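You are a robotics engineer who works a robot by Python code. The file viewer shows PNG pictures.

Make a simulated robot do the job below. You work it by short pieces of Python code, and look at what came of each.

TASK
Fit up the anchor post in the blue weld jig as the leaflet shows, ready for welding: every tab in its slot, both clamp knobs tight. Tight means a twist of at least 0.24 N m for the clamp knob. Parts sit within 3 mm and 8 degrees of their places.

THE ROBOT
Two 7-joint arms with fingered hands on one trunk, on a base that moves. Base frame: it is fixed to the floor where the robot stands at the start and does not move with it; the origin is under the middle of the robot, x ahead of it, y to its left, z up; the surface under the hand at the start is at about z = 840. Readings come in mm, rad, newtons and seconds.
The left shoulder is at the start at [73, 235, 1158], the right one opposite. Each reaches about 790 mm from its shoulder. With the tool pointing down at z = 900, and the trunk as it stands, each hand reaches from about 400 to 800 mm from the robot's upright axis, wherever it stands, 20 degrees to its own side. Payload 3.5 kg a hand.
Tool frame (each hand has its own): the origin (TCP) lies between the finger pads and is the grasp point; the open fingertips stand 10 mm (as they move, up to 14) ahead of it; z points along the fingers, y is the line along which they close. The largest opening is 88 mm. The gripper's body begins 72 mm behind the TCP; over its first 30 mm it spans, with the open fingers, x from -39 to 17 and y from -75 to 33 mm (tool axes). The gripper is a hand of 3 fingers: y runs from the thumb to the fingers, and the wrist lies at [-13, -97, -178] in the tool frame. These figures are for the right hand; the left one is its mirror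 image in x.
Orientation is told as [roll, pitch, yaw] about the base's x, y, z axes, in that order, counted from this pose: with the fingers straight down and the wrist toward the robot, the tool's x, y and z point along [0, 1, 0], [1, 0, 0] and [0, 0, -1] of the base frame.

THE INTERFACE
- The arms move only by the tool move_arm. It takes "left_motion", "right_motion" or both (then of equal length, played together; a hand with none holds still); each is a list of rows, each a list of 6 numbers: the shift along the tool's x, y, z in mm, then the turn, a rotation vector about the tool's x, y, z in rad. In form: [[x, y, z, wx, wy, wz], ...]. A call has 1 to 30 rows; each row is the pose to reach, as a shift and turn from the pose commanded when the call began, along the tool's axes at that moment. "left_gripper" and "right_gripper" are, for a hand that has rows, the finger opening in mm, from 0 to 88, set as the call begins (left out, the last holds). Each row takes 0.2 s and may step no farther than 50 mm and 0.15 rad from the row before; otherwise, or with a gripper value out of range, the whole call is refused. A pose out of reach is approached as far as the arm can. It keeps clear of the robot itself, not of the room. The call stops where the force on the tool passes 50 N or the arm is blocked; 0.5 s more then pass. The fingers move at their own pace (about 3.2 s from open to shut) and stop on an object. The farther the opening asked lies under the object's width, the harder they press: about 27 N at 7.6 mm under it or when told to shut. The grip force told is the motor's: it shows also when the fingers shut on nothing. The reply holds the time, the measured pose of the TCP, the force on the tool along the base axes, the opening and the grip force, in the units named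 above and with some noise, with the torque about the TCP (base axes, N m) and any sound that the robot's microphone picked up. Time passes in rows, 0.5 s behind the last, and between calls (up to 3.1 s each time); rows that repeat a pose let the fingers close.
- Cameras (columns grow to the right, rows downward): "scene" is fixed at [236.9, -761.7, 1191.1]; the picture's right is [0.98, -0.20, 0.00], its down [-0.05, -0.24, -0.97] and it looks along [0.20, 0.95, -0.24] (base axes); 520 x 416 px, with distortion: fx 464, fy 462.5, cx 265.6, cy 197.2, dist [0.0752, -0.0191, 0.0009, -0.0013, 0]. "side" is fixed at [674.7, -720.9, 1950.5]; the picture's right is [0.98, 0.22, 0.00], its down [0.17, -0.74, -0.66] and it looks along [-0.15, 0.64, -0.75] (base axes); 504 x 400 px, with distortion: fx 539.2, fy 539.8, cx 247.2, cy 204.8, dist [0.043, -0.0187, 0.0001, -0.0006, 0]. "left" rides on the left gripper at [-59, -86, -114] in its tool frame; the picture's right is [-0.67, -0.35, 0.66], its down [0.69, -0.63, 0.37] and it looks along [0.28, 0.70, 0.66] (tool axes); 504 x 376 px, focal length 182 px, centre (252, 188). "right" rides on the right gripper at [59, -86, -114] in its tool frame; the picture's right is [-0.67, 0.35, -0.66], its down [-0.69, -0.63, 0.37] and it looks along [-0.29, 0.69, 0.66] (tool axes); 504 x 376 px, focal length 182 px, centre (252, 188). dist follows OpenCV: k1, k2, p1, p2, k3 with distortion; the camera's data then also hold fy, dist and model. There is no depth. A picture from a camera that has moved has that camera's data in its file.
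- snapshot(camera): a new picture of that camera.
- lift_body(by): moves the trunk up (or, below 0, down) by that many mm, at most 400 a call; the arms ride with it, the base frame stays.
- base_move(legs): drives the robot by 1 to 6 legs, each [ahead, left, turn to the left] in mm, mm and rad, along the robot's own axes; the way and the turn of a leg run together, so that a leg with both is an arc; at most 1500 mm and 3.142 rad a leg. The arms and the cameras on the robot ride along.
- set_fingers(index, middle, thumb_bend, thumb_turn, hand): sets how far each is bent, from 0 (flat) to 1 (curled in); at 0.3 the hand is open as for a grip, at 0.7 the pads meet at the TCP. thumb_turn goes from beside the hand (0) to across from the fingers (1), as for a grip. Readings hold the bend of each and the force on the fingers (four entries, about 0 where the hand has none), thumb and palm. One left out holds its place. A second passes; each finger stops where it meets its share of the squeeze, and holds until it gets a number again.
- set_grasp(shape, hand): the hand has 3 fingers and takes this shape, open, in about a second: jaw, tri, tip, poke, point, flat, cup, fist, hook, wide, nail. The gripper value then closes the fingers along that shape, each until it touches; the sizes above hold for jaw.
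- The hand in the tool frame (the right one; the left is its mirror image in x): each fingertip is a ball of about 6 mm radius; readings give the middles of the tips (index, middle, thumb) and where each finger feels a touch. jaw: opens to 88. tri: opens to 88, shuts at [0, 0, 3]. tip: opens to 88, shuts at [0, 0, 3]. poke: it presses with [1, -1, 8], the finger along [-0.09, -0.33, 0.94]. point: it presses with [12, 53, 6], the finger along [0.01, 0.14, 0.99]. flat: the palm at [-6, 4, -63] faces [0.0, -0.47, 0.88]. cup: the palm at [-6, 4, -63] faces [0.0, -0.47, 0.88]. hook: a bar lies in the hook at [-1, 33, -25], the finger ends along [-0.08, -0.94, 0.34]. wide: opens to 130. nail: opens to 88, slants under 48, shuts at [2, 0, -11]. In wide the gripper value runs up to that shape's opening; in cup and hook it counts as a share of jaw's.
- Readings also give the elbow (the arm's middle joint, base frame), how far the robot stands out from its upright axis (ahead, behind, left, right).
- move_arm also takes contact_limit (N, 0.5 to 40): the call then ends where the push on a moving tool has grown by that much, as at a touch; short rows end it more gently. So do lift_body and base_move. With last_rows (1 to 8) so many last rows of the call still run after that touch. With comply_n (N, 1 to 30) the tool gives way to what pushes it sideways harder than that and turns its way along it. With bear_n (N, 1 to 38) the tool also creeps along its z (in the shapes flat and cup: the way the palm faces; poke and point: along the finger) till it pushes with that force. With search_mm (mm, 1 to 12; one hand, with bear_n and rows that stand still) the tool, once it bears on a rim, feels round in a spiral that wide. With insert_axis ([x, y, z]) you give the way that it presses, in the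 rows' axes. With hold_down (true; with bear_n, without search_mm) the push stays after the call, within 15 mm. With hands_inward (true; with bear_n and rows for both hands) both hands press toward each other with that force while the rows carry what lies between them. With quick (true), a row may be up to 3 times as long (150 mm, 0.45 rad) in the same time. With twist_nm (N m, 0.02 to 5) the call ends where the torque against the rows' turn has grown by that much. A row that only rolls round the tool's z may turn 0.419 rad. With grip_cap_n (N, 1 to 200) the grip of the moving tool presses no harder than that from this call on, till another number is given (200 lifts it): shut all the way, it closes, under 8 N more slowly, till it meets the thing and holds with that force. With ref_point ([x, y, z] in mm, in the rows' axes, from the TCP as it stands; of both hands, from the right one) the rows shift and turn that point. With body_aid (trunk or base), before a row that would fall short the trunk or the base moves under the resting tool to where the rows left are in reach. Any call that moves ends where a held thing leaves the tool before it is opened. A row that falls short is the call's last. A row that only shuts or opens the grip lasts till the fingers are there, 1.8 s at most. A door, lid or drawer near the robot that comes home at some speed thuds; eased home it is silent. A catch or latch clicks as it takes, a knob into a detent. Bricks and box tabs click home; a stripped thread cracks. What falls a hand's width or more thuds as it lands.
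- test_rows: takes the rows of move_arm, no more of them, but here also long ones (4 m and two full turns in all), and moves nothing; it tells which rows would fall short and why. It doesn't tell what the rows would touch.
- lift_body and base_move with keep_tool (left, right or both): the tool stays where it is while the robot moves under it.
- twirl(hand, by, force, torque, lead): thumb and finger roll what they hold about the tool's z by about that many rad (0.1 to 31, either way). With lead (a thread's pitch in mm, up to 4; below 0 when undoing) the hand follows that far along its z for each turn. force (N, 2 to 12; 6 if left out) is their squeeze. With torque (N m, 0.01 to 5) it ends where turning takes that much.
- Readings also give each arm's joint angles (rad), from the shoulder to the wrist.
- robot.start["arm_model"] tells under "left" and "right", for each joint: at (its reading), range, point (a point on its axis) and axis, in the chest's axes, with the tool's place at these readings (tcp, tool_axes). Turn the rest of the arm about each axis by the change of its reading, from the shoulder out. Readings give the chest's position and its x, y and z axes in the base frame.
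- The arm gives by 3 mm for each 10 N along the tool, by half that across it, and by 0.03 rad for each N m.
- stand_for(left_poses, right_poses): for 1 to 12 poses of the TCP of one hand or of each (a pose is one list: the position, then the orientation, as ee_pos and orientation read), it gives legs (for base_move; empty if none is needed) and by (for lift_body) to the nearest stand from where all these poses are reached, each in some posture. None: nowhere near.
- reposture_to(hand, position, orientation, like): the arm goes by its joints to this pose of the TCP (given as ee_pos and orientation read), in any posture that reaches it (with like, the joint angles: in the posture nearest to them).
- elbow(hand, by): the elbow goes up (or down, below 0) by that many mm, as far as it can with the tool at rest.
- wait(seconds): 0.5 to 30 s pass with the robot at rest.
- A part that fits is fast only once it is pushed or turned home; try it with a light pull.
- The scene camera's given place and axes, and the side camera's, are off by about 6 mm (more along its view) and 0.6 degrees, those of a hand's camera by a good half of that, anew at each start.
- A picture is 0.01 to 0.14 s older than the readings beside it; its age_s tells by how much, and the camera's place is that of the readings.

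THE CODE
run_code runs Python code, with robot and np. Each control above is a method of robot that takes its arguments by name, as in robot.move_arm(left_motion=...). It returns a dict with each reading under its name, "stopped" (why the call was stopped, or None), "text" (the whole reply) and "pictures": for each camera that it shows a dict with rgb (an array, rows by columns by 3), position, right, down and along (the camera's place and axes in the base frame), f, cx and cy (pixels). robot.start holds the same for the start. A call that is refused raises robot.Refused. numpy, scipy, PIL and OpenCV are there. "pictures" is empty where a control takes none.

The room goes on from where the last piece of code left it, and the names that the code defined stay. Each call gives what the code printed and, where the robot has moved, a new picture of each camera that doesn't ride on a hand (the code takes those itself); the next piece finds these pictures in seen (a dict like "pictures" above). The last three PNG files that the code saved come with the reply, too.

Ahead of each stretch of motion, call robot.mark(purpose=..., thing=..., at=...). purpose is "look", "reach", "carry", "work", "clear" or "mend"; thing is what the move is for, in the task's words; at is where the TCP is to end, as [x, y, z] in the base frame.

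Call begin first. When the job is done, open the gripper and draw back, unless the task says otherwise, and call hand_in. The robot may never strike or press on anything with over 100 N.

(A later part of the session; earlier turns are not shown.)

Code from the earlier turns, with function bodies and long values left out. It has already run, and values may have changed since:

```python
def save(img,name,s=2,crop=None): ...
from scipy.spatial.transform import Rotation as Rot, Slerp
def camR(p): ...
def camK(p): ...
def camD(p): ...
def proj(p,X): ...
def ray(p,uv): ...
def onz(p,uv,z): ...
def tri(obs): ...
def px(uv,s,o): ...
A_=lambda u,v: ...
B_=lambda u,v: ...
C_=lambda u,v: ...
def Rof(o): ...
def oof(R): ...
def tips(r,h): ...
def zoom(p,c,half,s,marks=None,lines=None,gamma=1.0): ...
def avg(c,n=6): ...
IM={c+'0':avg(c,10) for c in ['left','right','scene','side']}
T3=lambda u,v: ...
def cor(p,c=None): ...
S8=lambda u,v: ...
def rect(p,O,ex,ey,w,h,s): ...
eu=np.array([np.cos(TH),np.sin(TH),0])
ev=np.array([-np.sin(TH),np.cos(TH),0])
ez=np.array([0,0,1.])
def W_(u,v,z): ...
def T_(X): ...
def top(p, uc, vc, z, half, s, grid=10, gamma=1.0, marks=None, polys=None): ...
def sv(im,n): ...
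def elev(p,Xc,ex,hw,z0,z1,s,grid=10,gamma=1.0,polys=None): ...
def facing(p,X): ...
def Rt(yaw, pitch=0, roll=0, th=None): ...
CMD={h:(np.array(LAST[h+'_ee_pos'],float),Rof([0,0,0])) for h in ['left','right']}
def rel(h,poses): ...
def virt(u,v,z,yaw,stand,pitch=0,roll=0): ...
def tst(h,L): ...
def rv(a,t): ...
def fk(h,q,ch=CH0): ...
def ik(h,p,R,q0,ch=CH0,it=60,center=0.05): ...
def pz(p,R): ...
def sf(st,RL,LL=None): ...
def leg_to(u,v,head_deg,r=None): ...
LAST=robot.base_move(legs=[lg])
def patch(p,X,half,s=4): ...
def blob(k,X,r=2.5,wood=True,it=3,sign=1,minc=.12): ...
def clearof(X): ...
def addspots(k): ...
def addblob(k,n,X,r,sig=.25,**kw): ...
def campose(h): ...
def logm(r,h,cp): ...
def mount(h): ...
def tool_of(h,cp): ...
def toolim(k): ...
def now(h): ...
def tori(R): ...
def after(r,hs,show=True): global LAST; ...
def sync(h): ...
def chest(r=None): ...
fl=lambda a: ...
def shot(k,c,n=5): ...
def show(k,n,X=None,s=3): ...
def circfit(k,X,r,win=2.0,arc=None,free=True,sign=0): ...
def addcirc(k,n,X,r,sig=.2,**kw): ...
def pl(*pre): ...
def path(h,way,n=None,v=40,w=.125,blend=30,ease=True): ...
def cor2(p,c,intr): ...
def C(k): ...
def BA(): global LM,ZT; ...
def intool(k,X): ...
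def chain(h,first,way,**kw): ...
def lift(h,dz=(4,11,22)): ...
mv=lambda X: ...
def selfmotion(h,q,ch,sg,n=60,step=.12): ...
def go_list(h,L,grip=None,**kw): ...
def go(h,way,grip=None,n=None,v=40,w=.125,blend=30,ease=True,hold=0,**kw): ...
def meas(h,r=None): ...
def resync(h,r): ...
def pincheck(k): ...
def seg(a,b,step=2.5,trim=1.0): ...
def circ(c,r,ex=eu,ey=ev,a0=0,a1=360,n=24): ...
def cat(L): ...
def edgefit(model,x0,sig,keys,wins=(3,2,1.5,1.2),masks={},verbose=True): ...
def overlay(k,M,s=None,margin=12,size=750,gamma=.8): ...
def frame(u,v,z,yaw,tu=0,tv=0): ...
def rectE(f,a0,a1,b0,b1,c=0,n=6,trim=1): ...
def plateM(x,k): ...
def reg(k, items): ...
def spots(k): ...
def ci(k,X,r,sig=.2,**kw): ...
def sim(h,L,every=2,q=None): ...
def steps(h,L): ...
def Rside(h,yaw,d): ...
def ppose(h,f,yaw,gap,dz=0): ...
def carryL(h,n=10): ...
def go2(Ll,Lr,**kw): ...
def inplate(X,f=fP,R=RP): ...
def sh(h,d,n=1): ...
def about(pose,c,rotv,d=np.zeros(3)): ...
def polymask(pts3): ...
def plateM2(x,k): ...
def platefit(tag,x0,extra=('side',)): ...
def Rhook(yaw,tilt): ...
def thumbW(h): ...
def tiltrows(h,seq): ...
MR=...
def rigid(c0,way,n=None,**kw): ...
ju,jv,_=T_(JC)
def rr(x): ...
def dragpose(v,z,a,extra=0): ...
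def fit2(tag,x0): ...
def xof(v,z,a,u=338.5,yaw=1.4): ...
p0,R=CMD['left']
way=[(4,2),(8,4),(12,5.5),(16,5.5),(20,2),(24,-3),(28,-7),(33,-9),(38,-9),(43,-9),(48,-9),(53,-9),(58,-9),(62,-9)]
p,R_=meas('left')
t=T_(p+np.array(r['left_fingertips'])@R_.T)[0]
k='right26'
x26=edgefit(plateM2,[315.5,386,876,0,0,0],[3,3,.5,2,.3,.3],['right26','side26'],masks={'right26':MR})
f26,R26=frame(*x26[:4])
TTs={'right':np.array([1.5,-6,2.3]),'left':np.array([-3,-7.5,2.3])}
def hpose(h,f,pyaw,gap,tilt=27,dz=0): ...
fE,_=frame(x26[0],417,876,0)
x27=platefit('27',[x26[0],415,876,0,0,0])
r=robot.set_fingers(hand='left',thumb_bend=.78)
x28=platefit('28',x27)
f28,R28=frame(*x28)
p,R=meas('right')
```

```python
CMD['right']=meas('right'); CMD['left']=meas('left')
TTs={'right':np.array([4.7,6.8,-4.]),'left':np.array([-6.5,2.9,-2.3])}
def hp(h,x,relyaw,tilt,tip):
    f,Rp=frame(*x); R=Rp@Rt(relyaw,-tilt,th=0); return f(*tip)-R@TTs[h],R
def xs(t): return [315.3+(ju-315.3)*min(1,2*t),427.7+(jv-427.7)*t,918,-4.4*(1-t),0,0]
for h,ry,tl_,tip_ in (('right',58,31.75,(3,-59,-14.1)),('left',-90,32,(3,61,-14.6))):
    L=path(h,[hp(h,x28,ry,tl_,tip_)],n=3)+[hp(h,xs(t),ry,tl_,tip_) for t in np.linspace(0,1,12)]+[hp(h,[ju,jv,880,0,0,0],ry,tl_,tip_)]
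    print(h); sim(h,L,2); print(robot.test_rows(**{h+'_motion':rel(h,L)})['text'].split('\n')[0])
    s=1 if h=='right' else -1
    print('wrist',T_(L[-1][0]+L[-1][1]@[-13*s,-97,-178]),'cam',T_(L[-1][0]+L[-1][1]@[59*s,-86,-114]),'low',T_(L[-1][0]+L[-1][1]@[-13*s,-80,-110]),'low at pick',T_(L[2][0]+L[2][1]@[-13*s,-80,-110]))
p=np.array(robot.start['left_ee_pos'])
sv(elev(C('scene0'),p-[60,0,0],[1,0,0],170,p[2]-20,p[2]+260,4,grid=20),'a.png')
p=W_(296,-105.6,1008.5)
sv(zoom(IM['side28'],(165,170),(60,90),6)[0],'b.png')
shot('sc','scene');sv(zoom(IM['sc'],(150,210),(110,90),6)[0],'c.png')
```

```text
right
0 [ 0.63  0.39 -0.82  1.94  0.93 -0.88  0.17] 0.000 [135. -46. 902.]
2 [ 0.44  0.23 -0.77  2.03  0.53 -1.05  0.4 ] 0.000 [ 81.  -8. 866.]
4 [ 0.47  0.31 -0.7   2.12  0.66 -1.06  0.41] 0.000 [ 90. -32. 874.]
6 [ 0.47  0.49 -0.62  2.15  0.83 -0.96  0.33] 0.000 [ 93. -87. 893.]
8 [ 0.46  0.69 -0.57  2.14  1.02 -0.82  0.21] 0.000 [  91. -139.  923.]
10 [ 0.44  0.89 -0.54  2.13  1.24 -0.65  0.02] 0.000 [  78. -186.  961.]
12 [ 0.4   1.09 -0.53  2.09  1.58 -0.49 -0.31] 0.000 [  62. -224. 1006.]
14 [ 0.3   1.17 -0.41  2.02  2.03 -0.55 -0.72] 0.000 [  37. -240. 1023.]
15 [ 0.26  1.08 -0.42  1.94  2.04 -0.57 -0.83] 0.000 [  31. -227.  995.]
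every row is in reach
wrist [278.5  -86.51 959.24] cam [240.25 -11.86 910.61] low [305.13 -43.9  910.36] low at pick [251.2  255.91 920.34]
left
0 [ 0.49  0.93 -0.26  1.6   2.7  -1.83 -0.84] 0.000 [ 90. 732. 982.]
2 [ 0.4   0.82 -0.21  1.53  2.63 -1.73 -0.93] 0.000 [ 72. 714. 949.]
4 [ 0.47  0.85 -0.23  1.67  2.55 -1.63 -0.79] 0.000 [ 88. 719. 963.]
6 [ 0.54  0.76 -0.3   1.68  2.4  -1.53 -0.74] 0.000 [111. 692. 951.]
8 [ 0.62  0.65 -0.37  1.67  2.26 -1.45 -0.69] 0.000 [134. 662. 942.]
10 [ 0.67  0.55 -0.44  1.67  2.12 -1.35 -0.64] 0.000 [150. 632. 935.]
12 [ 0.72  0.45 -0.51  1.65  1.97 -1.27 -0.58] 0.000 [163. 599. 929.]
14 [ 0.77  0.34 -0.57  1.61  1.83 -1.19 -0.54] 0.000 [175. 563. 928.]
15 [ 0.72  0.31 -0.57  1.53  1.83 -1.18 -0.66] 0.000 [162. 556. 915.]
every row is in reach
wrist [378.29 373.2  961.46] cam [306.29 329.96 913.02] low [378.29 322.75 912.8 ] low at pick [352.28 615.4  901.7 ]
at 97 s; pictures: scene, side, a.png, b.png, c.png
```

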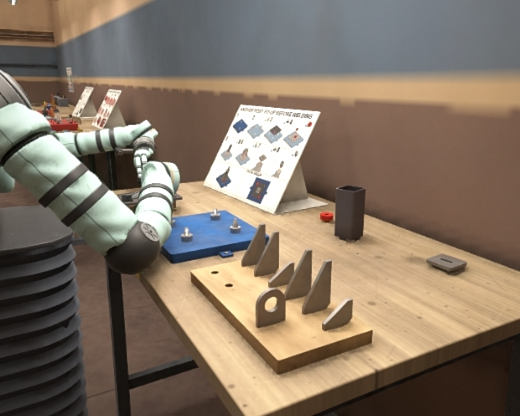

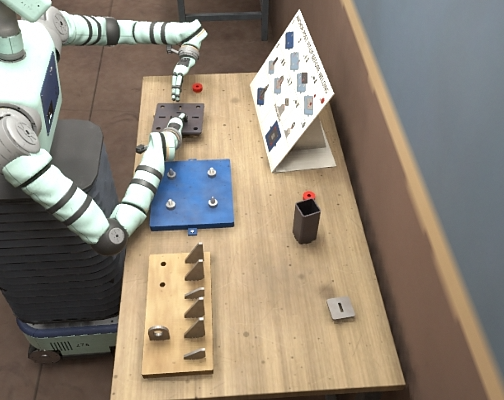

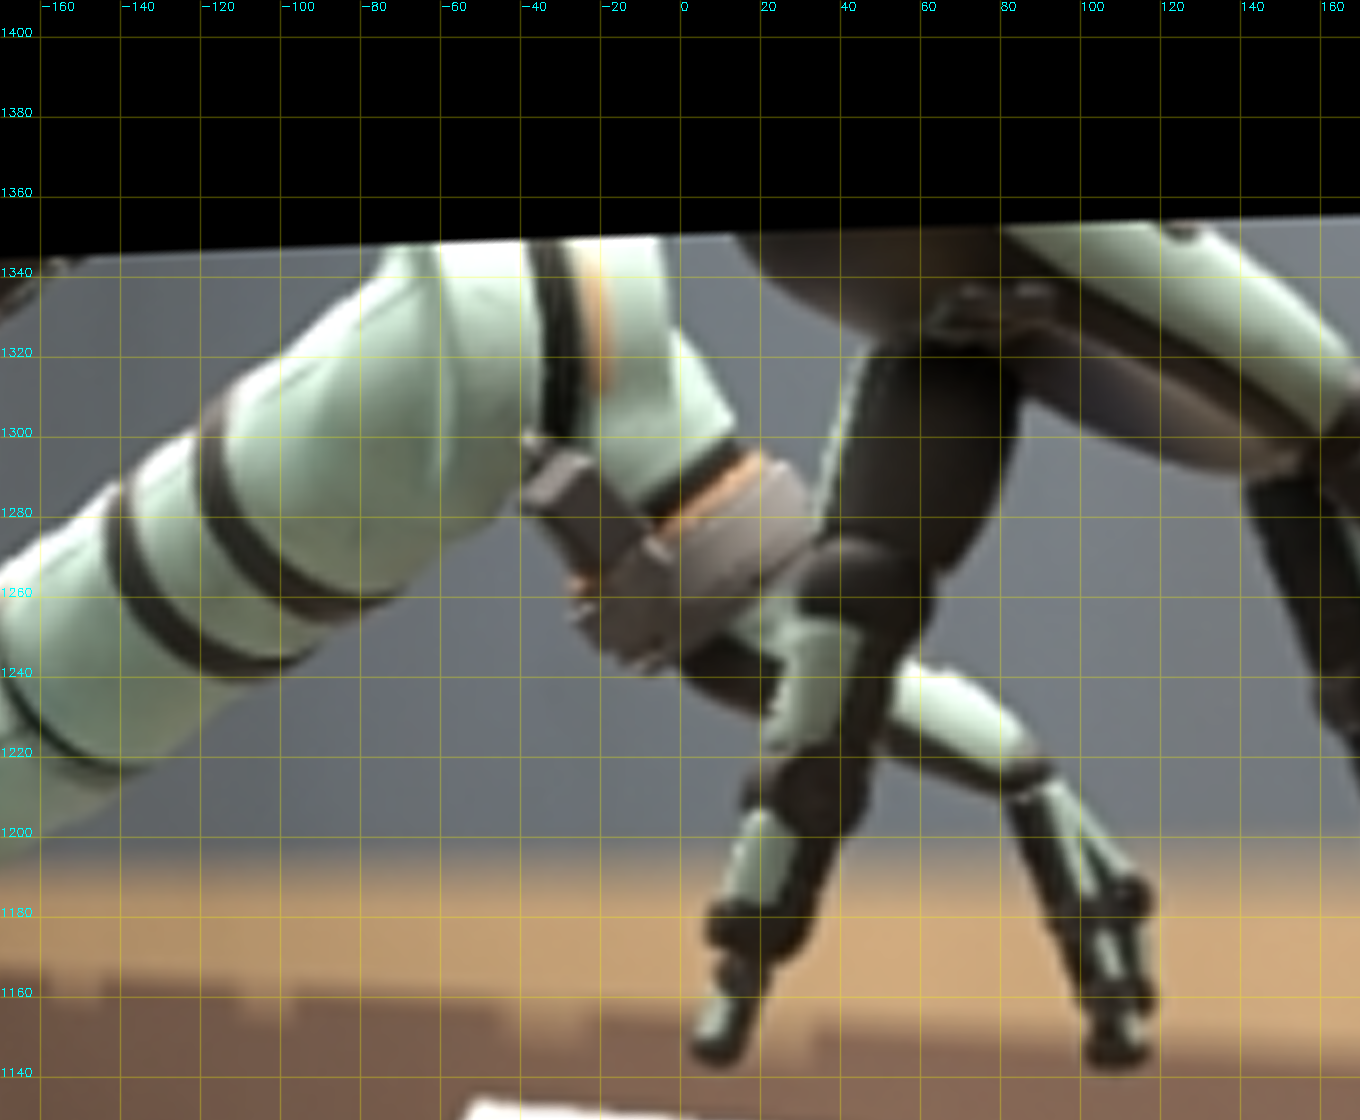

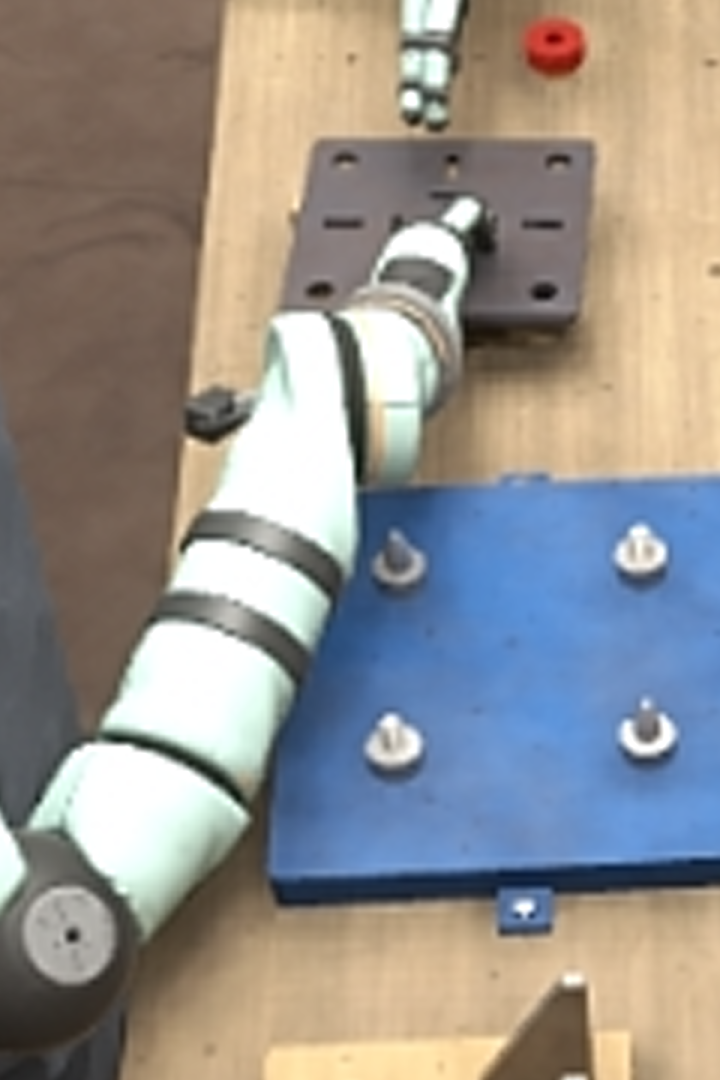

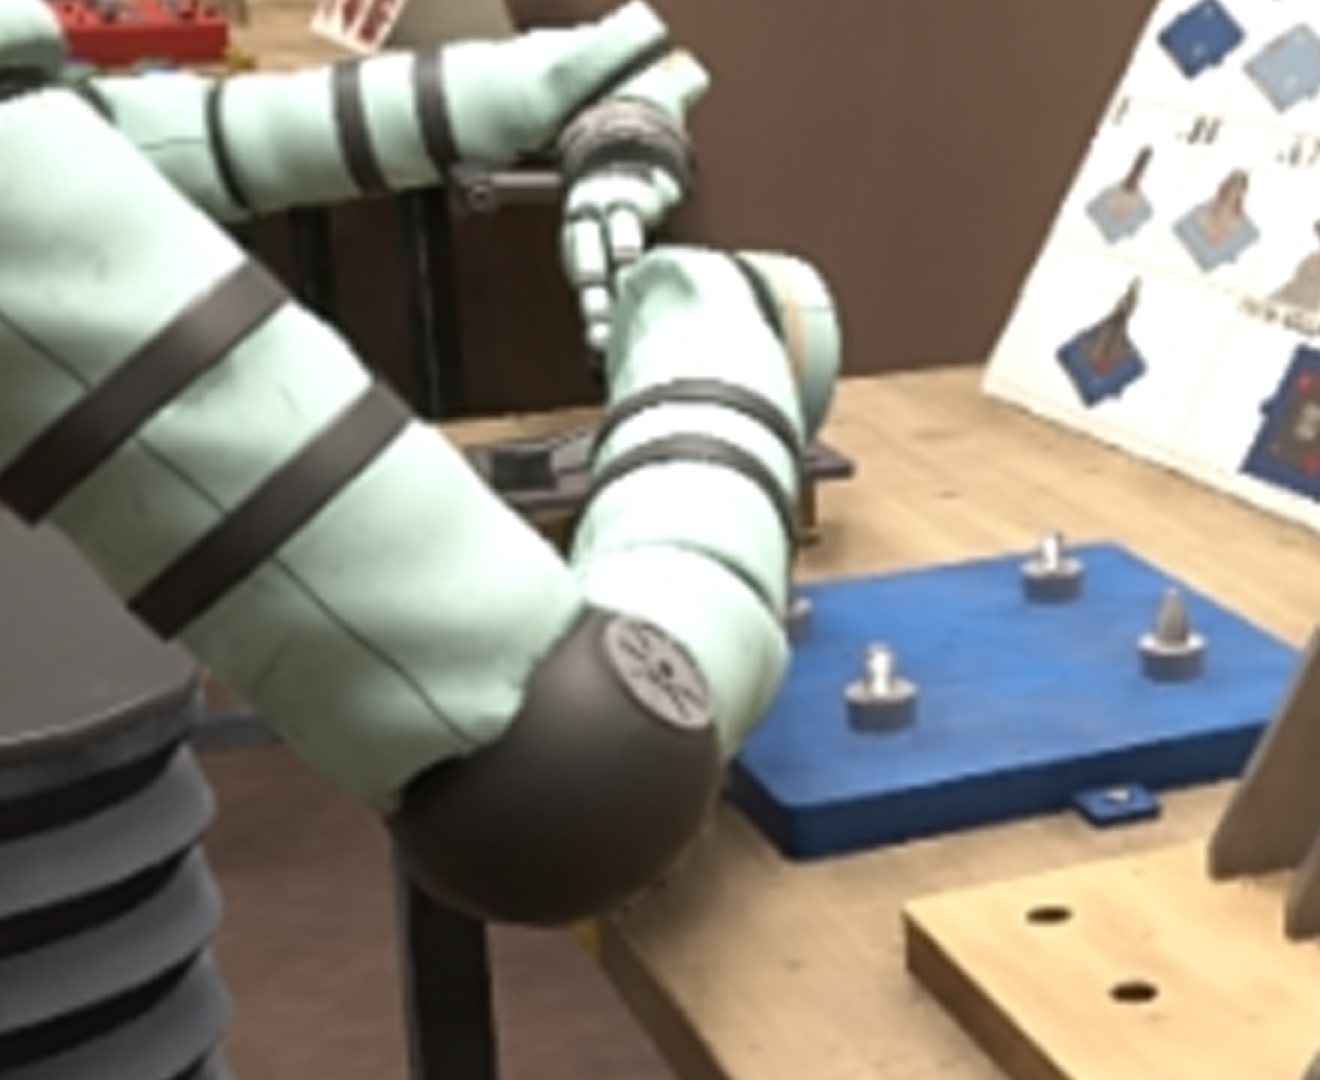

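```python
cR=CMD['right'][0]+CMD['right'][1]@np.array([4.1,-.7,-18.1])
Ll=path('left',[hp('left',x28,-92,33,(3,92,2)),hp('left',x28,-92,33.5,(3,88,-15)),hp('left',x28,-92,33,(3,61,-16))],v=16,blend=7)
n=len(Ll)
Lr=[about(CMD['right'],cR,-np.radians(13)*min(1,(i+1)/(n-2))*R28[:,2]) for i in range(n)]
r=go2(Ll,Lr,grip_cap_n=4.5)
x29=platefit('29',x28)
def thumbs(x):
    f,Rp=frame(*x)
    for h in ('left','right'):
        p,R=meas(h); t=LAST.get(h+'_touch',[None]*3)[2]
        print(h,'thumb',inplate(p+R@LAST[h+'_fingertips'][2],f,Rp),None if t is None else inplate(p+R@t,f,Rp))
thumbs(x29)
```

```text
t 98.5 stopped: stopped in row 4 (right hand): the held thing left the tool; the commanded pose is now the measured one
  > left joints allow a turn about the tool's z of: [0.175, -1.396]
  > right joints allow a turn about the tool's z of: [0.698, -6.283]
  > stopped in row 4 (right hand): the held thing left the tool; the commanded pose is now the measured one
left uvz [329.91 517.36 875.43] cmd [329.85 517.24 875.36] rpy [  0.5  -35.52 -97.78] F [-0.4   0.75  0.  ] T [ 0.   -0.03  0.01]
   open 27.7 grip 0.1 ff [0.0, 0.1, 0.1, 0.0, 0.0, 0.0] tips [[-5.3, 46.9, 2.7], [9.5, 49.5, 3.5], [-7.4, 4.5, -3.5]] q [0.431, 0.897, -0.216, 1.494, 2.768, -1.843, -0.927] elb [ 78. 726. 970.]
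right uvz [320.38 363.86 861.79] cmd [320.26 363.14 862.18] rpy [ -0.52 -28.15  66.61] F [ 0.18  0.57 -0.2 ] T [ 0.01 -0.02  0.03]
   open 40.2 grip 0.0 ff [0.0, 0.0, 0.1, 0.0, 0.0, 0.0] tips [[5.6, 50.3, 2.2], [-9.5, 48.7, 2.7], [0.8, -4.7, 0.8]] q [0.609, 0.372, -0.805, 1.958, 0.892, -0.923, 0.218] elb [128. -43. 895.]
fit [316.21 425.32 877.53  -4.61  -0.15   0.03] sd [0.07 0.19 0.08 0.08 0.06 0.08] n [112, 121, 158] med px 0.43
left [[-1.36 53.38 23.02]
 [13.28 50.05 23.98]]
right [[ 18.4  -16.77   6.26]
 [ 32.3  -22.8    5.18]]
left thumb [-1.38 91.61  3.54] None
right thumb [  7.11 -64.8  -18.54] None
at 98 s; pictures: scene, side, b.png
```

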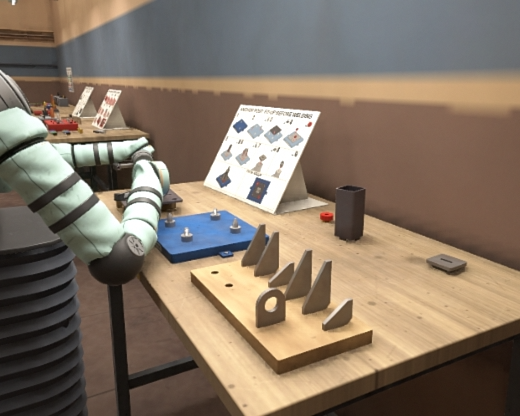

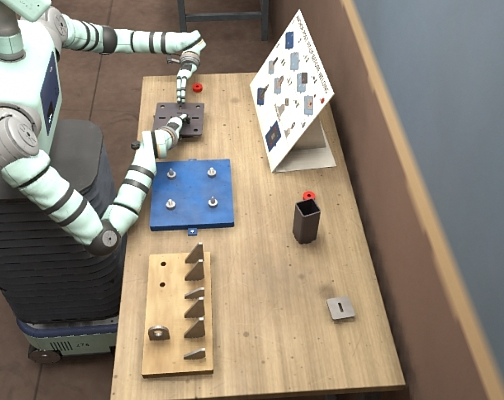

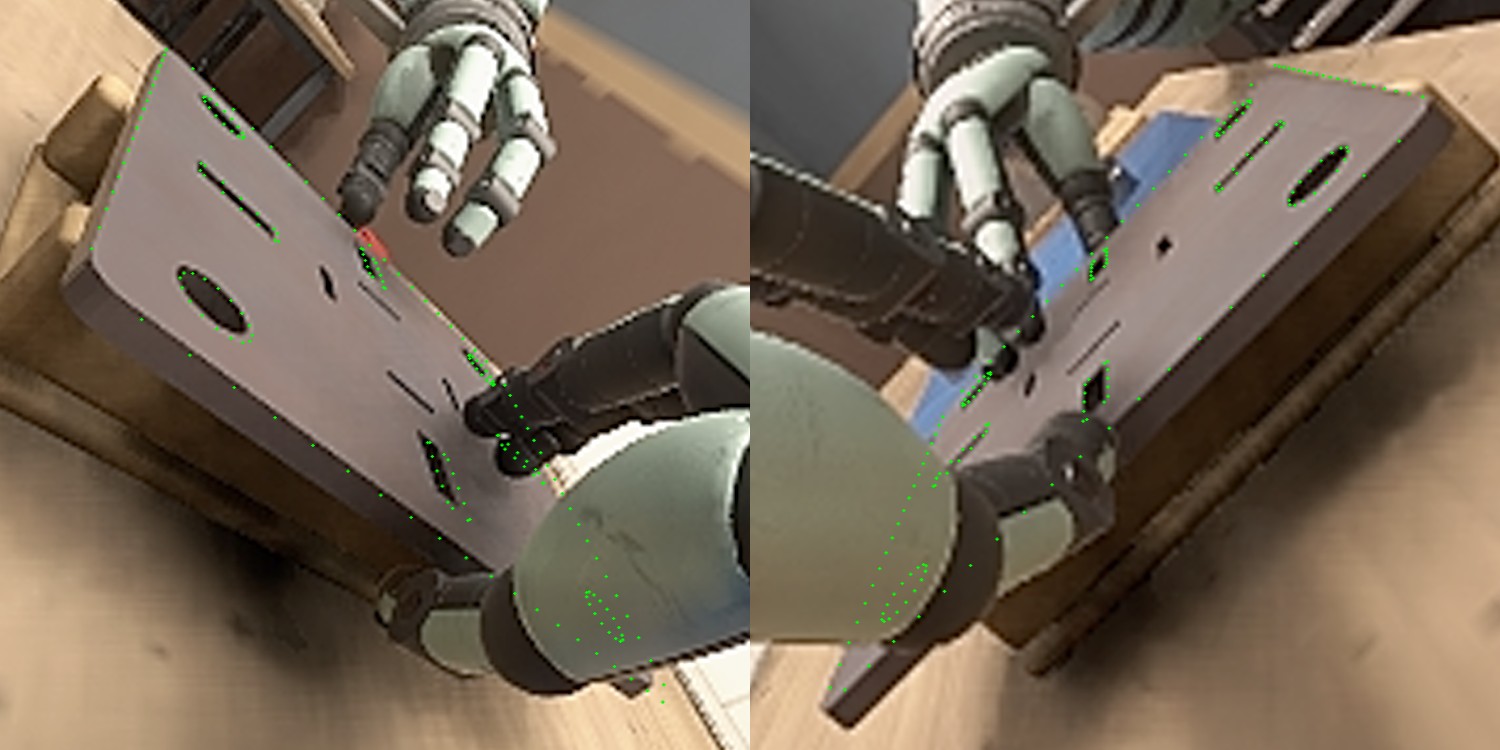

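```python
x29f=np.array([316.2,425.5,876.3,-4.5,0,0])
TTs['left']=np.array([-6.5,1,-1.5])
Ll=path('left',[hp('left',x29f,-92,32.5,(3,88,-15)),hp('left',x29f,-92,32,(3,62,-15.5))],v=14,blend=7)
n=len(Ll)
Lr=[(CMD['right'][0]+W_(0,4,0)*(i+1)/n,CMD['right'][1]) for i in range(n)]
r=go2(Ll,Lr,grip_cap_n=3)
thumbs(x29f)
robot.mark(purpose='carry',thing='base plate',at=fl(W_(360,72,866)))
r=go2(lift('left',(1.5,4,8,12)),lift('right',(1.5,4,8,12)))
x30=platefit('30',x29f+[0,0,8,0,0,0]); thumbs(x30)
```

```text
t 100.2 stopped: None
  > left_touch: [-, -, [-4.7, -5.7, -15.5]]
  > right_touch: [-, -, [1.0, -11.6, -15.1]]
  > left joints allow a turn about the tool's z of: [0.524, -2.967]
  > right joints allow a turn about the tool's z of: [0.698, -6.283]
left uvz [329.7  486.87 860.14] cmd [330.52 486.39 859.  ] rpy [  0.43 -32.06 -97.07] F [ 0.33  3.14 -2.2 ] T [-0.07  0.   -0.03]
   open 31.8 grip 2.0 ff [0.0, 0.0, 0.0, 0.0, 4.1, 0.1] tips [[-4.8, 47.2, 2.9], [9.5, 49.5, 3.5], [-6.2, 1.2, -0.9]] q [0.431, 0.845, -0.243, 1.566, 2.604, -1.738, -0.908] elb [ 77. 719. 958.]
right uvz [321.79 366.29 860.94] cmd [320.26 367.14 862.18] rpy [ -0.55 -28.11  66.61] F [-0.54 -1.09 -0.6 ] T [0.07 0.03 0.  ]
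   open 41.6 grip 1.3 ff [0.1, 0.0, 0.0, 0.1, 2.0, 0.0] tips [[5.6, 50.3, 2.2], [-9.5, 48.7, 2.7], [0.6, -7.1, 1.3]] q [0.614, 0.363, -0.806, 1.948, 0.887, -0.923, 0.218] elb [130. -38. 895.]
left thumb [  2.46  61.99 -15.72] [ 4.44 75.51 -6.99]
right thumb [  7.49 -63.59 -19.48] [  3.17 -74.49  -7.16]
t 101.5 stopped: None
  > left_touch: [-, -, [-5.4, -8.8, -14.1]]
  > right_touch: [-, -, [1.6, -11.8, -12.2]]
  > left joints allow a turn about the tool's z of: [0.524, -2.793]
  > right joints allow a turn about the tool's z of: [0.698, -6.283]
left uvz [329.91 486.75 871.18] cmd [330.52 486.39 871.  ] rpy [  0.55 -32.22 -97.15] F [-0.32  1.35 -4.8 ] T [-0.06 -0.02 -0.02]
   open 35.3 grip 2.3 ff [0.0, 0.0, 0.1, 0.0, 4.7, 0.1] tips [[-4.8, 47.2, 2.9], [9.5, 49.5, 3.5], [-5.5, -0.9, -1.0]] q [0.431, 0.862, -0.236, 1.593, 2.616, -1.731, -0.887] elb [ 79. 720. 958.]
right uvz [320.96 367.76 873.3 ] cmd [320.26 367.14 874.18] rpy [ -0.62 -28.24  66.69] F [ 0.22 -1.01 -4.9 ] T [ 0.05 -0.05  0.01]
   open 44.1 grip 2.1 ff [0.1, 0.0, 0.0, 0.0, 4.8, 0.0] tips [[5.6, 50.3, 2.2], [-9.5, 48.7, 2.7], [0.0, -8.9, 2.3]] q [0.627, 0.363, -0.798, 1.976, 0.894, -0.96, 0.251] elb [133. -38. 898.]
fit [314.36 422.86 885.7   -5.08  -0.98  -5.28] sd [0.05 0.19 0.1  0.07 0.07 0.11] n [111, 106, 164] med px 0.51
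left [[ 3.56 23.81  7.54]
 [17.79 21.12  7.  ]]
right [[ 21.29 -10.09   7.95]
 [ 35.08 -15.98   5.54]]
left thumb [  2.25  66.8  -14.36] [ 3.35 80.39 -7.42]
right thumb [  7.7  -61.09 -19.43] [  4.17 -69.59  -7.74]
at 101 s; pictures: scene, side, b.png
```

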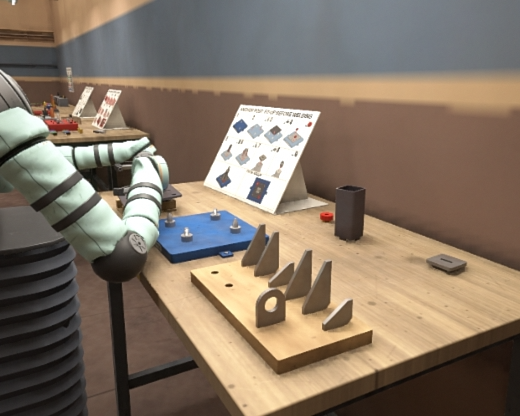

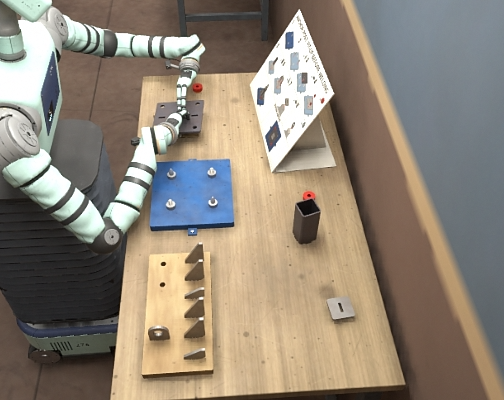

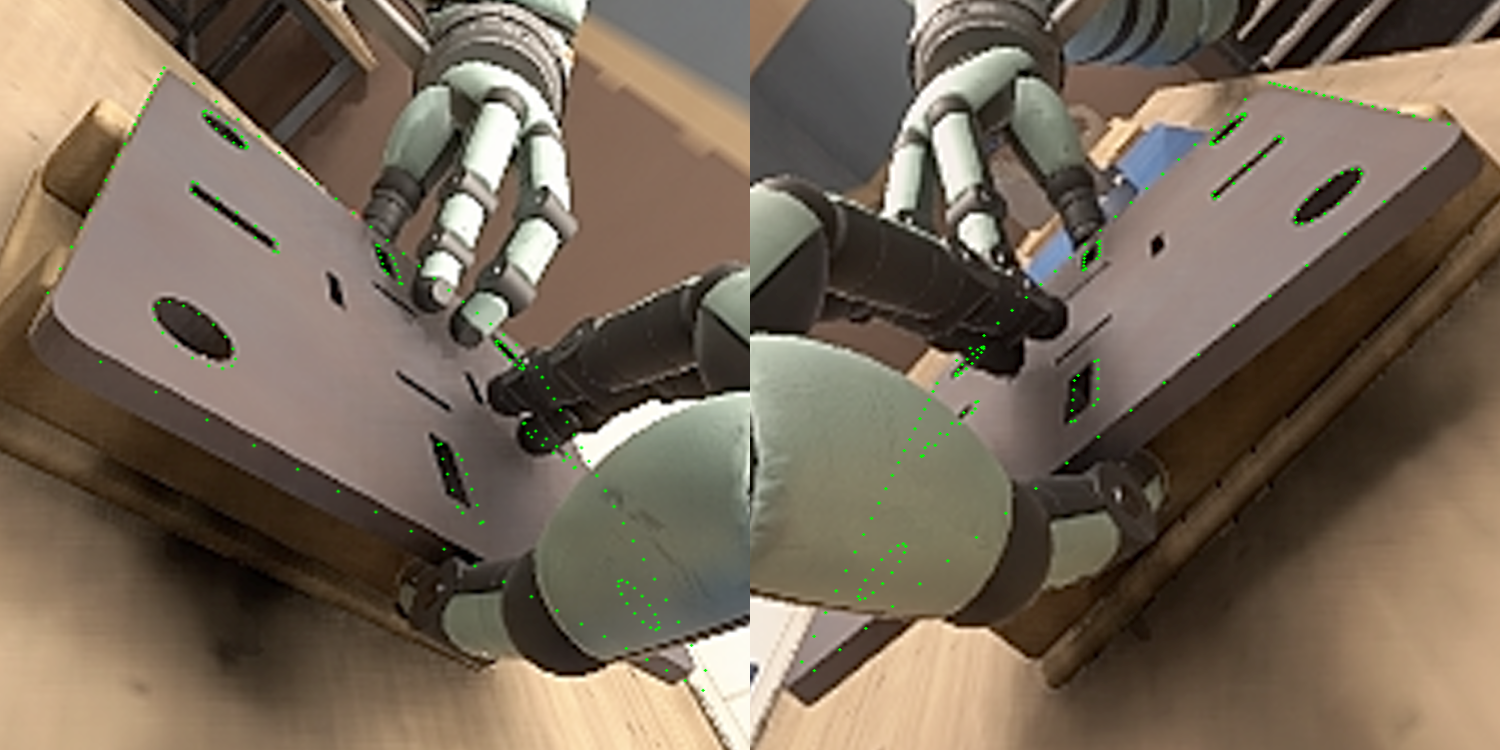

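```python
def touchW(h): return CMD[h][0]+CMD[h][1]@np.array(LAST[h+'_touch'][2])
LL={}
for h,s,dt in (('right',1,2.2),('left',-1,1.5)):
    LL[h]=[about(CMD[h],touchW(h),np.radians(4*t)*ev-s*np.radians(dt*t)*eu,W_(0,s*2.5*min(1,2*t),z)) for t,z in ((.25,0),(.5,0),(.75,0),(1,.5),(1,2),(1,4))]
r=go2(LL['left'],LL['right'])
def plateM2(x,k):
    f,R=frame(*x[:6]);h=75
    L=rectE(f,-h,h,-h,h,0,20,8)+[circ(f(a,b),6.65,R[:,0],R[:,1],n=16) for a in(-56,56) for b in(-56,56)]
    for s in(-1,1): L+=rectE(f,s*51-10.3,s*51+10.3,-3.3,3.3,0,(5,2))+rectE(f,-3.3,3.3,s*51-10.3,s*51+10.3,0,(2,5))
    if k.startswith('right'): L.append(seg(f(-h,-h,-6),f(h,-h,-6),20,8))
    if k.startswith('left'): L.append(seg(f(-h,h,-6),f(h,h,-6),20,8))
    return cat(L)
x31=platefit('31',[315.5,425.5,890,-4.8,0,-1]); thumbs(x31)
```

```text
t 103.1 stopped: None
  > left_touch: [-, -, [-5.6, -12.9, -13.8]]
  > right_touch: [-, -, [0.2, -15.8, -9.1]]
  > left joints allow a turn about the tool's z of: [0.524, -2.793]
  > right joints allow a turn about the tool's z of: [0.873, -4.538]
left uvz [330.43 483.26 873.28] cmd [329.99 484.09 874.36] rpy [ -4.35 -30.98 -94.51] F [ 0.44  2.48 -5.1 ] T [-0.11 -0.01 -0.02]
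   open 41.6 grip 2.4 ff [0.0, 0.0, 0.0, 0.0, 5.3, 0.0] tips [[-4.8, 47.2, 2.9], [9.5, 49.5, 3.5], [-5.3, -8.4, 1.5]] q [0.473, 0.881, -0.278, 1.585, 2.628, -1.735, -0.81] elb [ 88. 724. 969.]
right uvz [320.58 368.91 875.95] cmd [319.86 369.42 877.09] rpy [  2.51 -24.64  65.27] F [ 1.03 -2.09 -5.1 ] T [ 0.07 -0.    0.02]
   open 50.4 grip 2.4 ff [0.0, 0.0, 0.0, 0.0, 4.7, 0.0] tips [[5.6, 50.3, 2.2], [-9.5, 48.7, 2.7], [-1.1, -15.3, 4.6]] q [0.677, 0.353, -0.798, 1.957, 0.96, -1.047, 0.33] elb [148. -34. 904.]
fit [315.72 425.54 888.37  -6.16   0.52  -0.93] sd [0.07 0.18 0.09 0.08 0.07 0.09] n [75, 45, 140] med px 0.5
left [[ 4.4  18.08  7.28]
 [18.68 15.66  6.82]]
right [[ 20.73  -9.91   6.57]
 [ 34.68 -15.64   4.69]]
left thumb [  2.15  66.19 -20.53] [ 2.83 78.04 -9.87]
right thumb [  7.94 -67.78 -22.44] [  5.5  -73.3  -10.06]
at 103 s; pictures: scene, side, b.png
```

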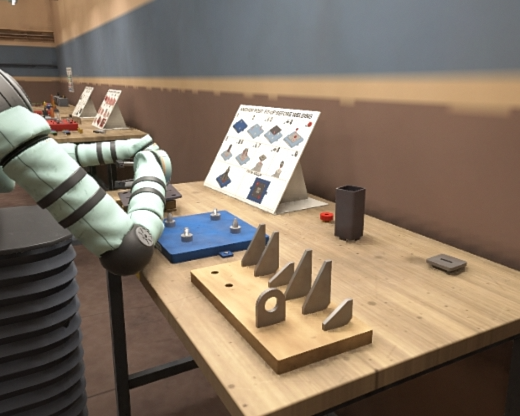

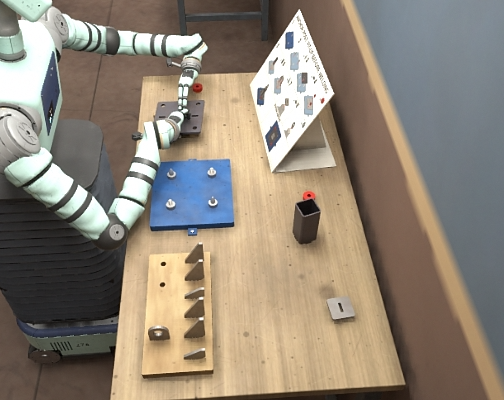

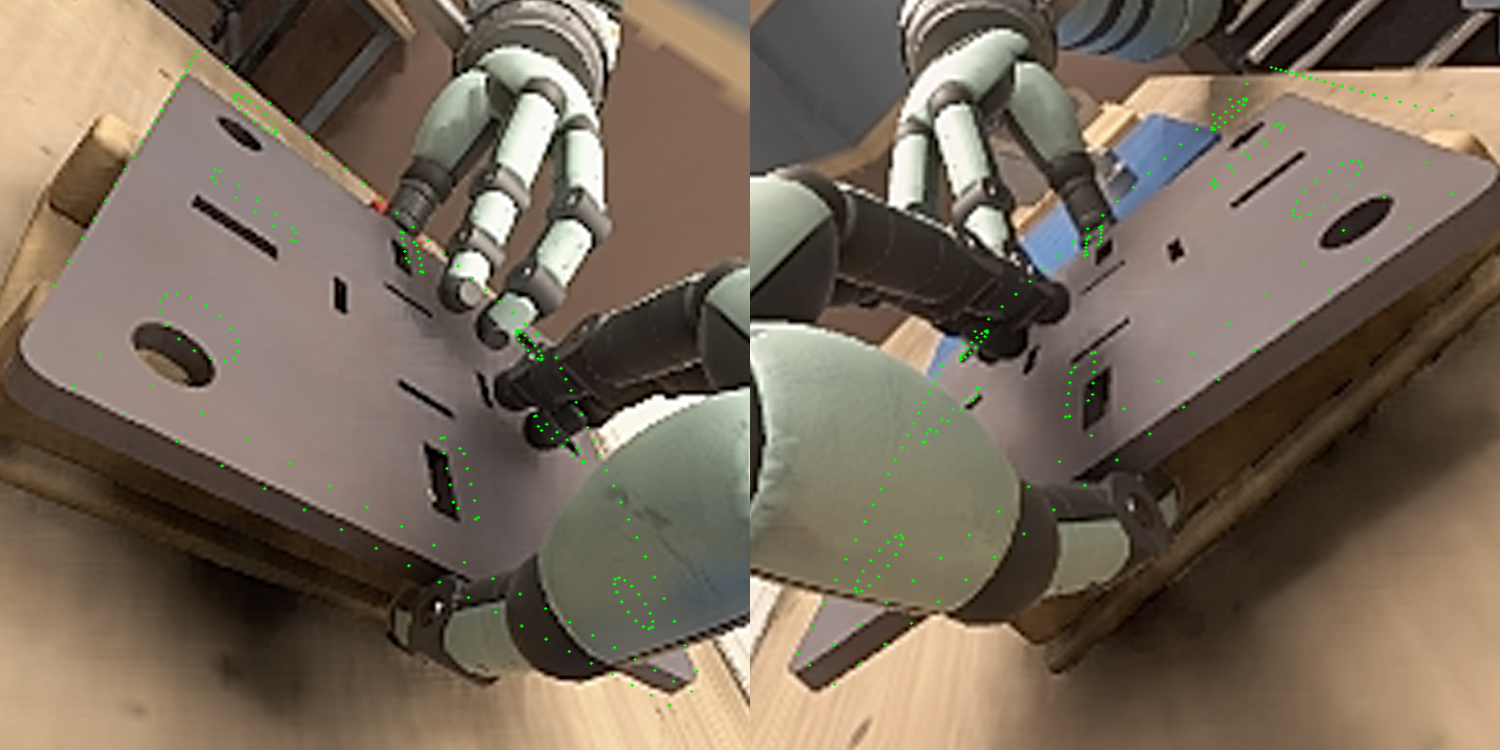

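```python
r=go2([CMD['left']]*4,[CMD['right']]*4,grip_cap_n=9)
x32=platefit('32',[315.5,425.5,887,-5,0,-4]); thumbs(x32)
def tipsnow():
    r=robot.test_rows(left_motion=[[0]*6],right_motion=[[0]*6])
    for h in ('left','right'): print(h,((np.array(r[h+' fingertips at the last pose, as now bent (base frame)'])-CMD[h][0])@CMD[h][1]).round(1).tolist())
tipsnow()
```

```text
t 104.1 stopped: None
  > left_mean force: [-0.33, 1.91, -4.87]
  > left_touch: [-, -, [-5.0, -13.1, -13.4]]
  > right_mean force: [0.53, -2.01, -4.17]
  > right_touch: [-, -, [-0.1, -16.7, -8.0]]
  > left joints allow a turn about the tool's z of: [0.524, -2.793]
  > right joints allow a turn about the tool's z of: [0.873, -4.538]
left uvz [330.32 483.31 873.06] cmd [329.99 484.09 874.36] rpy [ -4.36 -31.   -94.5 ] F [-0.39  2.84 -4.  ] T [-0.12 -0.04  0.03]
   open 42.4 grip 2.5 ff [0.0, 0.0, 0.1, 0.1, 5.2, 0.1] tips [[-4.8, 47.2, 2.9], [9.5, 49.5, 3.5], [-5.7, -10.3, 1.9]] q [0.473, 0.881, -0.278, 1.585, 2.628, -1.735, -0.81] elb [ 88. 724. 969.]
right uvz [320.69 368.95 875.89] cmd [319.86 369.42 877.09] rpy [  2.51 -24.62  65.27] F [ 0.52 -1.73 -4.3 ] T [ 0.06 -0.06  0.05]
   open 50.7 grip 2.1 ff [0.0, 0.1, 0.1, 0.0, 4.6, 0.1] tips [[5.6, 50.3, 2.2], [-9.5, 48.7, 2.7], [-1.1, -16.1, 4.0]] q [0.677, 0.353, -0.798, 1.957, 0.96, -1.049, 0.33] elb [148. -34. 904.]
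fit [316.37 427.31 883.72  -6.08   0.58  -4.18] sd [0.05 0.14 0.07 0.06 0.05 0.07] n [127, 127, 164] med px 0.33
left [[ 4.64 16.39 11.41]
 [18.87 13.94 10.16]]
right [[ 20.98 -11.63  10.12]
 [ 34.79 -17.39   7.51]]
left thumb [  0.33  65.72 -17.87] [ 2.73 76.18 -6.59]
right thumb [  6.22 -70.61 -17.45] [  4.76 -75.54  -6.54]
left [[-6.6, 48.5, 3.2], [8.4, 49.7, 2.6], [-6.2, -10.3, 1.8]]
right [[5.0, 49.1, 0.7], [-9.2, 48.3, 1.9], [-1.2, -16.7, 3.4]]
at 104 s; pictures: scene, side, b.png
```

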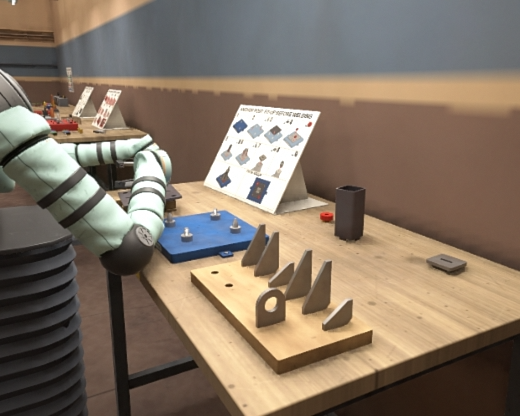

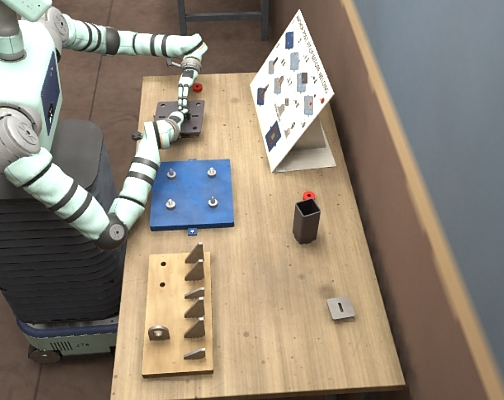

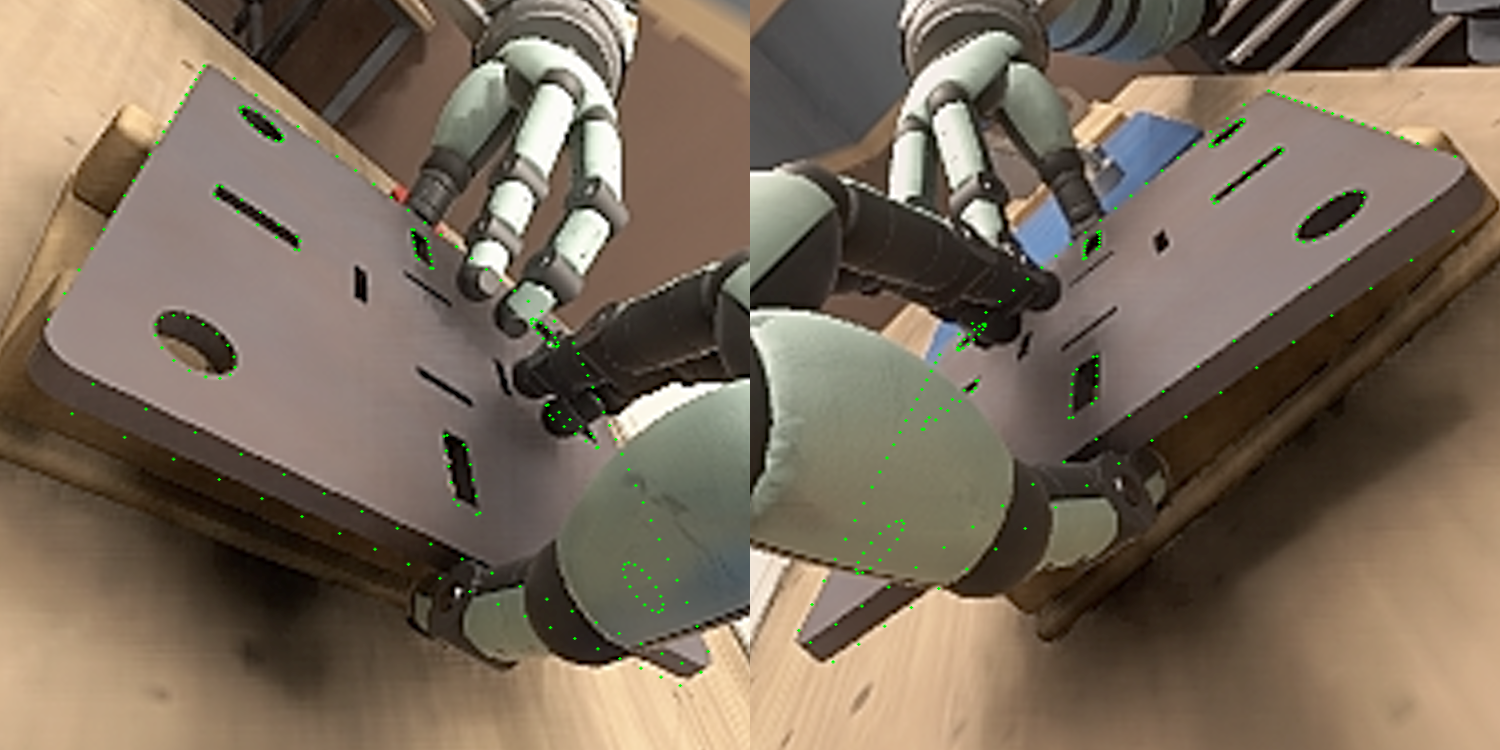

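```python
from scipy.optimize import brentq
LL={}
for h,s in (('right',1),('left',-1)):
    tp_=np.array(LAST[h+'_fingertips']); th=np.array([4.5*s,3,-2.3])
    g=lambda a:min((Rot.from_rotvec(s*np.radians(a)*eu).as_matrix()@CMD[h][1]@(tp_[i]-th))[2] for i in (0,1))-(20 if s>0 else 21)
    a=brentq(g,-20,20); print(h,a)
    LL[h]=[about(CMD[h],touchW(h),s*np.radians(a*t)*eu) for t in (.3,.7,1)]
r=go2(LL['left'],LL['right'],grip_cap_n=10)
r=robot.set_fingers(hand='right',thumb_bend=.78); after(r,['right'])
r=robot.set_fingers(hand='left',thumb_bend=.78); after(r,['left','right'])
x33=platefit('33',[316,427,890,-6,0,-2]); thumbs(x33); tipsnow()
```

```text
right 10.904255324819529
left 4.087338886141849
t 105.2 stopped: None
  > left_touch: [-, -, [-4.9, -12.9, -12.3]]
  > right_touch: [-, -, [1.3, -15.2, -6.5]]
  > left joints allow a turn about the tool's z of: [0.349, -2.967]
  > right joints allow a turn about the tool's z of: [0.698, -6.283]
left uvz [329.85 484.06 874.72] cmd [329.99 483.77 875.69] rpy [ -4.34 -35.1  -94.45] F [-0.14  1.61 -5.3 ] T [-0.11  0.01  0.  ]
   open 42.5 grip 2.6 ff [0.0, 0.1, 0.0, 0.0, 4.8, 0.0] tips [[-4.8, 47.2, 2.9], [9.5, 49.5, 3.5], [-5.7, -10.3, 1.9]] q [0.457, 0.86, -0.262, 1.548, 2.69, -1.758, -0.846] elb [ 83. 718. 962.]
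right uvz [320.91 369.28 878.83] cmd [319.86 369.18 880.31] rpy [  8.12 -34.2   62.64] F [-0.6  -1.28 -4.3 ] T [ 0.08 -0.02 -0.01]
   open 50.8 grip 2.0 ff [0.1, 0.0, 0.0, 0.0, 4.4, 0.1] tips [[5.6, 50.3, 2.2], [-9.5, 48.7, 2.7], [-1.1, -16.1, 4.0]] q [0.599, 0.387, -0.777, 1.939, 1.005, -0.78, 0.154] elb [127. -49. 896.]
t 106.2 stopped: None
  > left_mean force: [-0.6, 2.8, -4.82]
  > left_touch: [-, -, [-4.7, -15.7, -12.9]]
  > right_mean force: [0.33, -2.54, -4.46]
  > right_touch: [-, -, [1.2, -12.9, -8.2]]
right uvz [320.84 368.71 878.73] cmd [319.86 369.18 880.31] rpy [  8.1  -34.15  62.66] F [ 1.34 -2.81 -4.9 ] T [ 0.07 -0.02 -0.01]
   open 46.9 grip 3.1 ff [0.0, 0.1, 0.0, 0.0, 5.7, 0.1] tips [[5.6, 50.3, 2.2], [-9.5, 48.7, 2.7], [-0.8, -11.7, 3.2]] q [0.599, 0.389, -0.777, 1.941, 1.005, -0.782, 0.154] elb [127. -49. 896.]
t 107.5 stopped: None
  > left_mean force: [-0.32, 1.37, -3.9]
  > left_touch: [-, -, [-1.6, -23.0, -5.0]]
  > right_mean force: [0.56, -1.36, -4.59]
  > right_touch: [-, -, [0.8, -10.0, -7.8]]
left uvz [329.36 483.19 874.8 ] cmd [329.99 483.77 875.69] rpy [ -4.36 -35.16 -94.4 ] F [ 0.24  0.45 -1.2 ] T [-0.02 -0.03  0.03]
   open 58.9 grip 0.4 ff [0.1, 0.0, 0.0, 0.0, 1.2, 0.0] tips [[-4.8, 47.2, 2.9], [9.5, 49.5, 3.5], [-1.8, -26.2, 1.4]] q [0.457, 0.86, -0.262, 1.55, 2.69, -1.754, -0.845] elb [ 83. 718. 962.]
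right uvz [320.52 369.   879.17] cmd [319.86 369.18 880.31] rpy [  8.11 -34.17  62.65] F [-0.19 -1.3  -3.6 ] T [ 0.03 -0.03  0.02]
   open 44.5 grip 1.4 ff [0.0, 0.0, 0.0, 0.0, 3.7, 0.1] tips [[5.6, 50.3, 2.2], [-9.5, 48.7, 2.7], [0.0, -9.6, 2.9]] q [0.599, 0.387, -0.777, 1.939, 1.005, -0.782, 0.155] elb [127. -49. 896.]
fit [318.4  430.8  882.79  -7.21  -2.16   0.4 ] sd [0.09 0.2  0.07 0.08 0.07 0.09] n [113, 96, 145] med px 0.54
left [[ 0.87 13.19 18.16]
 [15.21 11.05 18.06]]
right [[ 18.84 -20.65  22.86]
 [ 32.87 -25.5   19.63]]
left thumb [  1.06  75.57 -20.67] [  1.68  76.38 -13.58]
right thumb [  7.27 -66.91 -13.82] [  5.74 -73.44  -5.43]
left [[-6.1, 47.9, 3.1], [8.8, 49.8, 3.3], [-3.6, -26.1, 2.4]]
right [[4.4, 48.9, 0.4], [-8.9, 48.4, 1.8], [-0.8, -11.0, 2.5]]
at 107 s; pictures: scene, side, b.png
```

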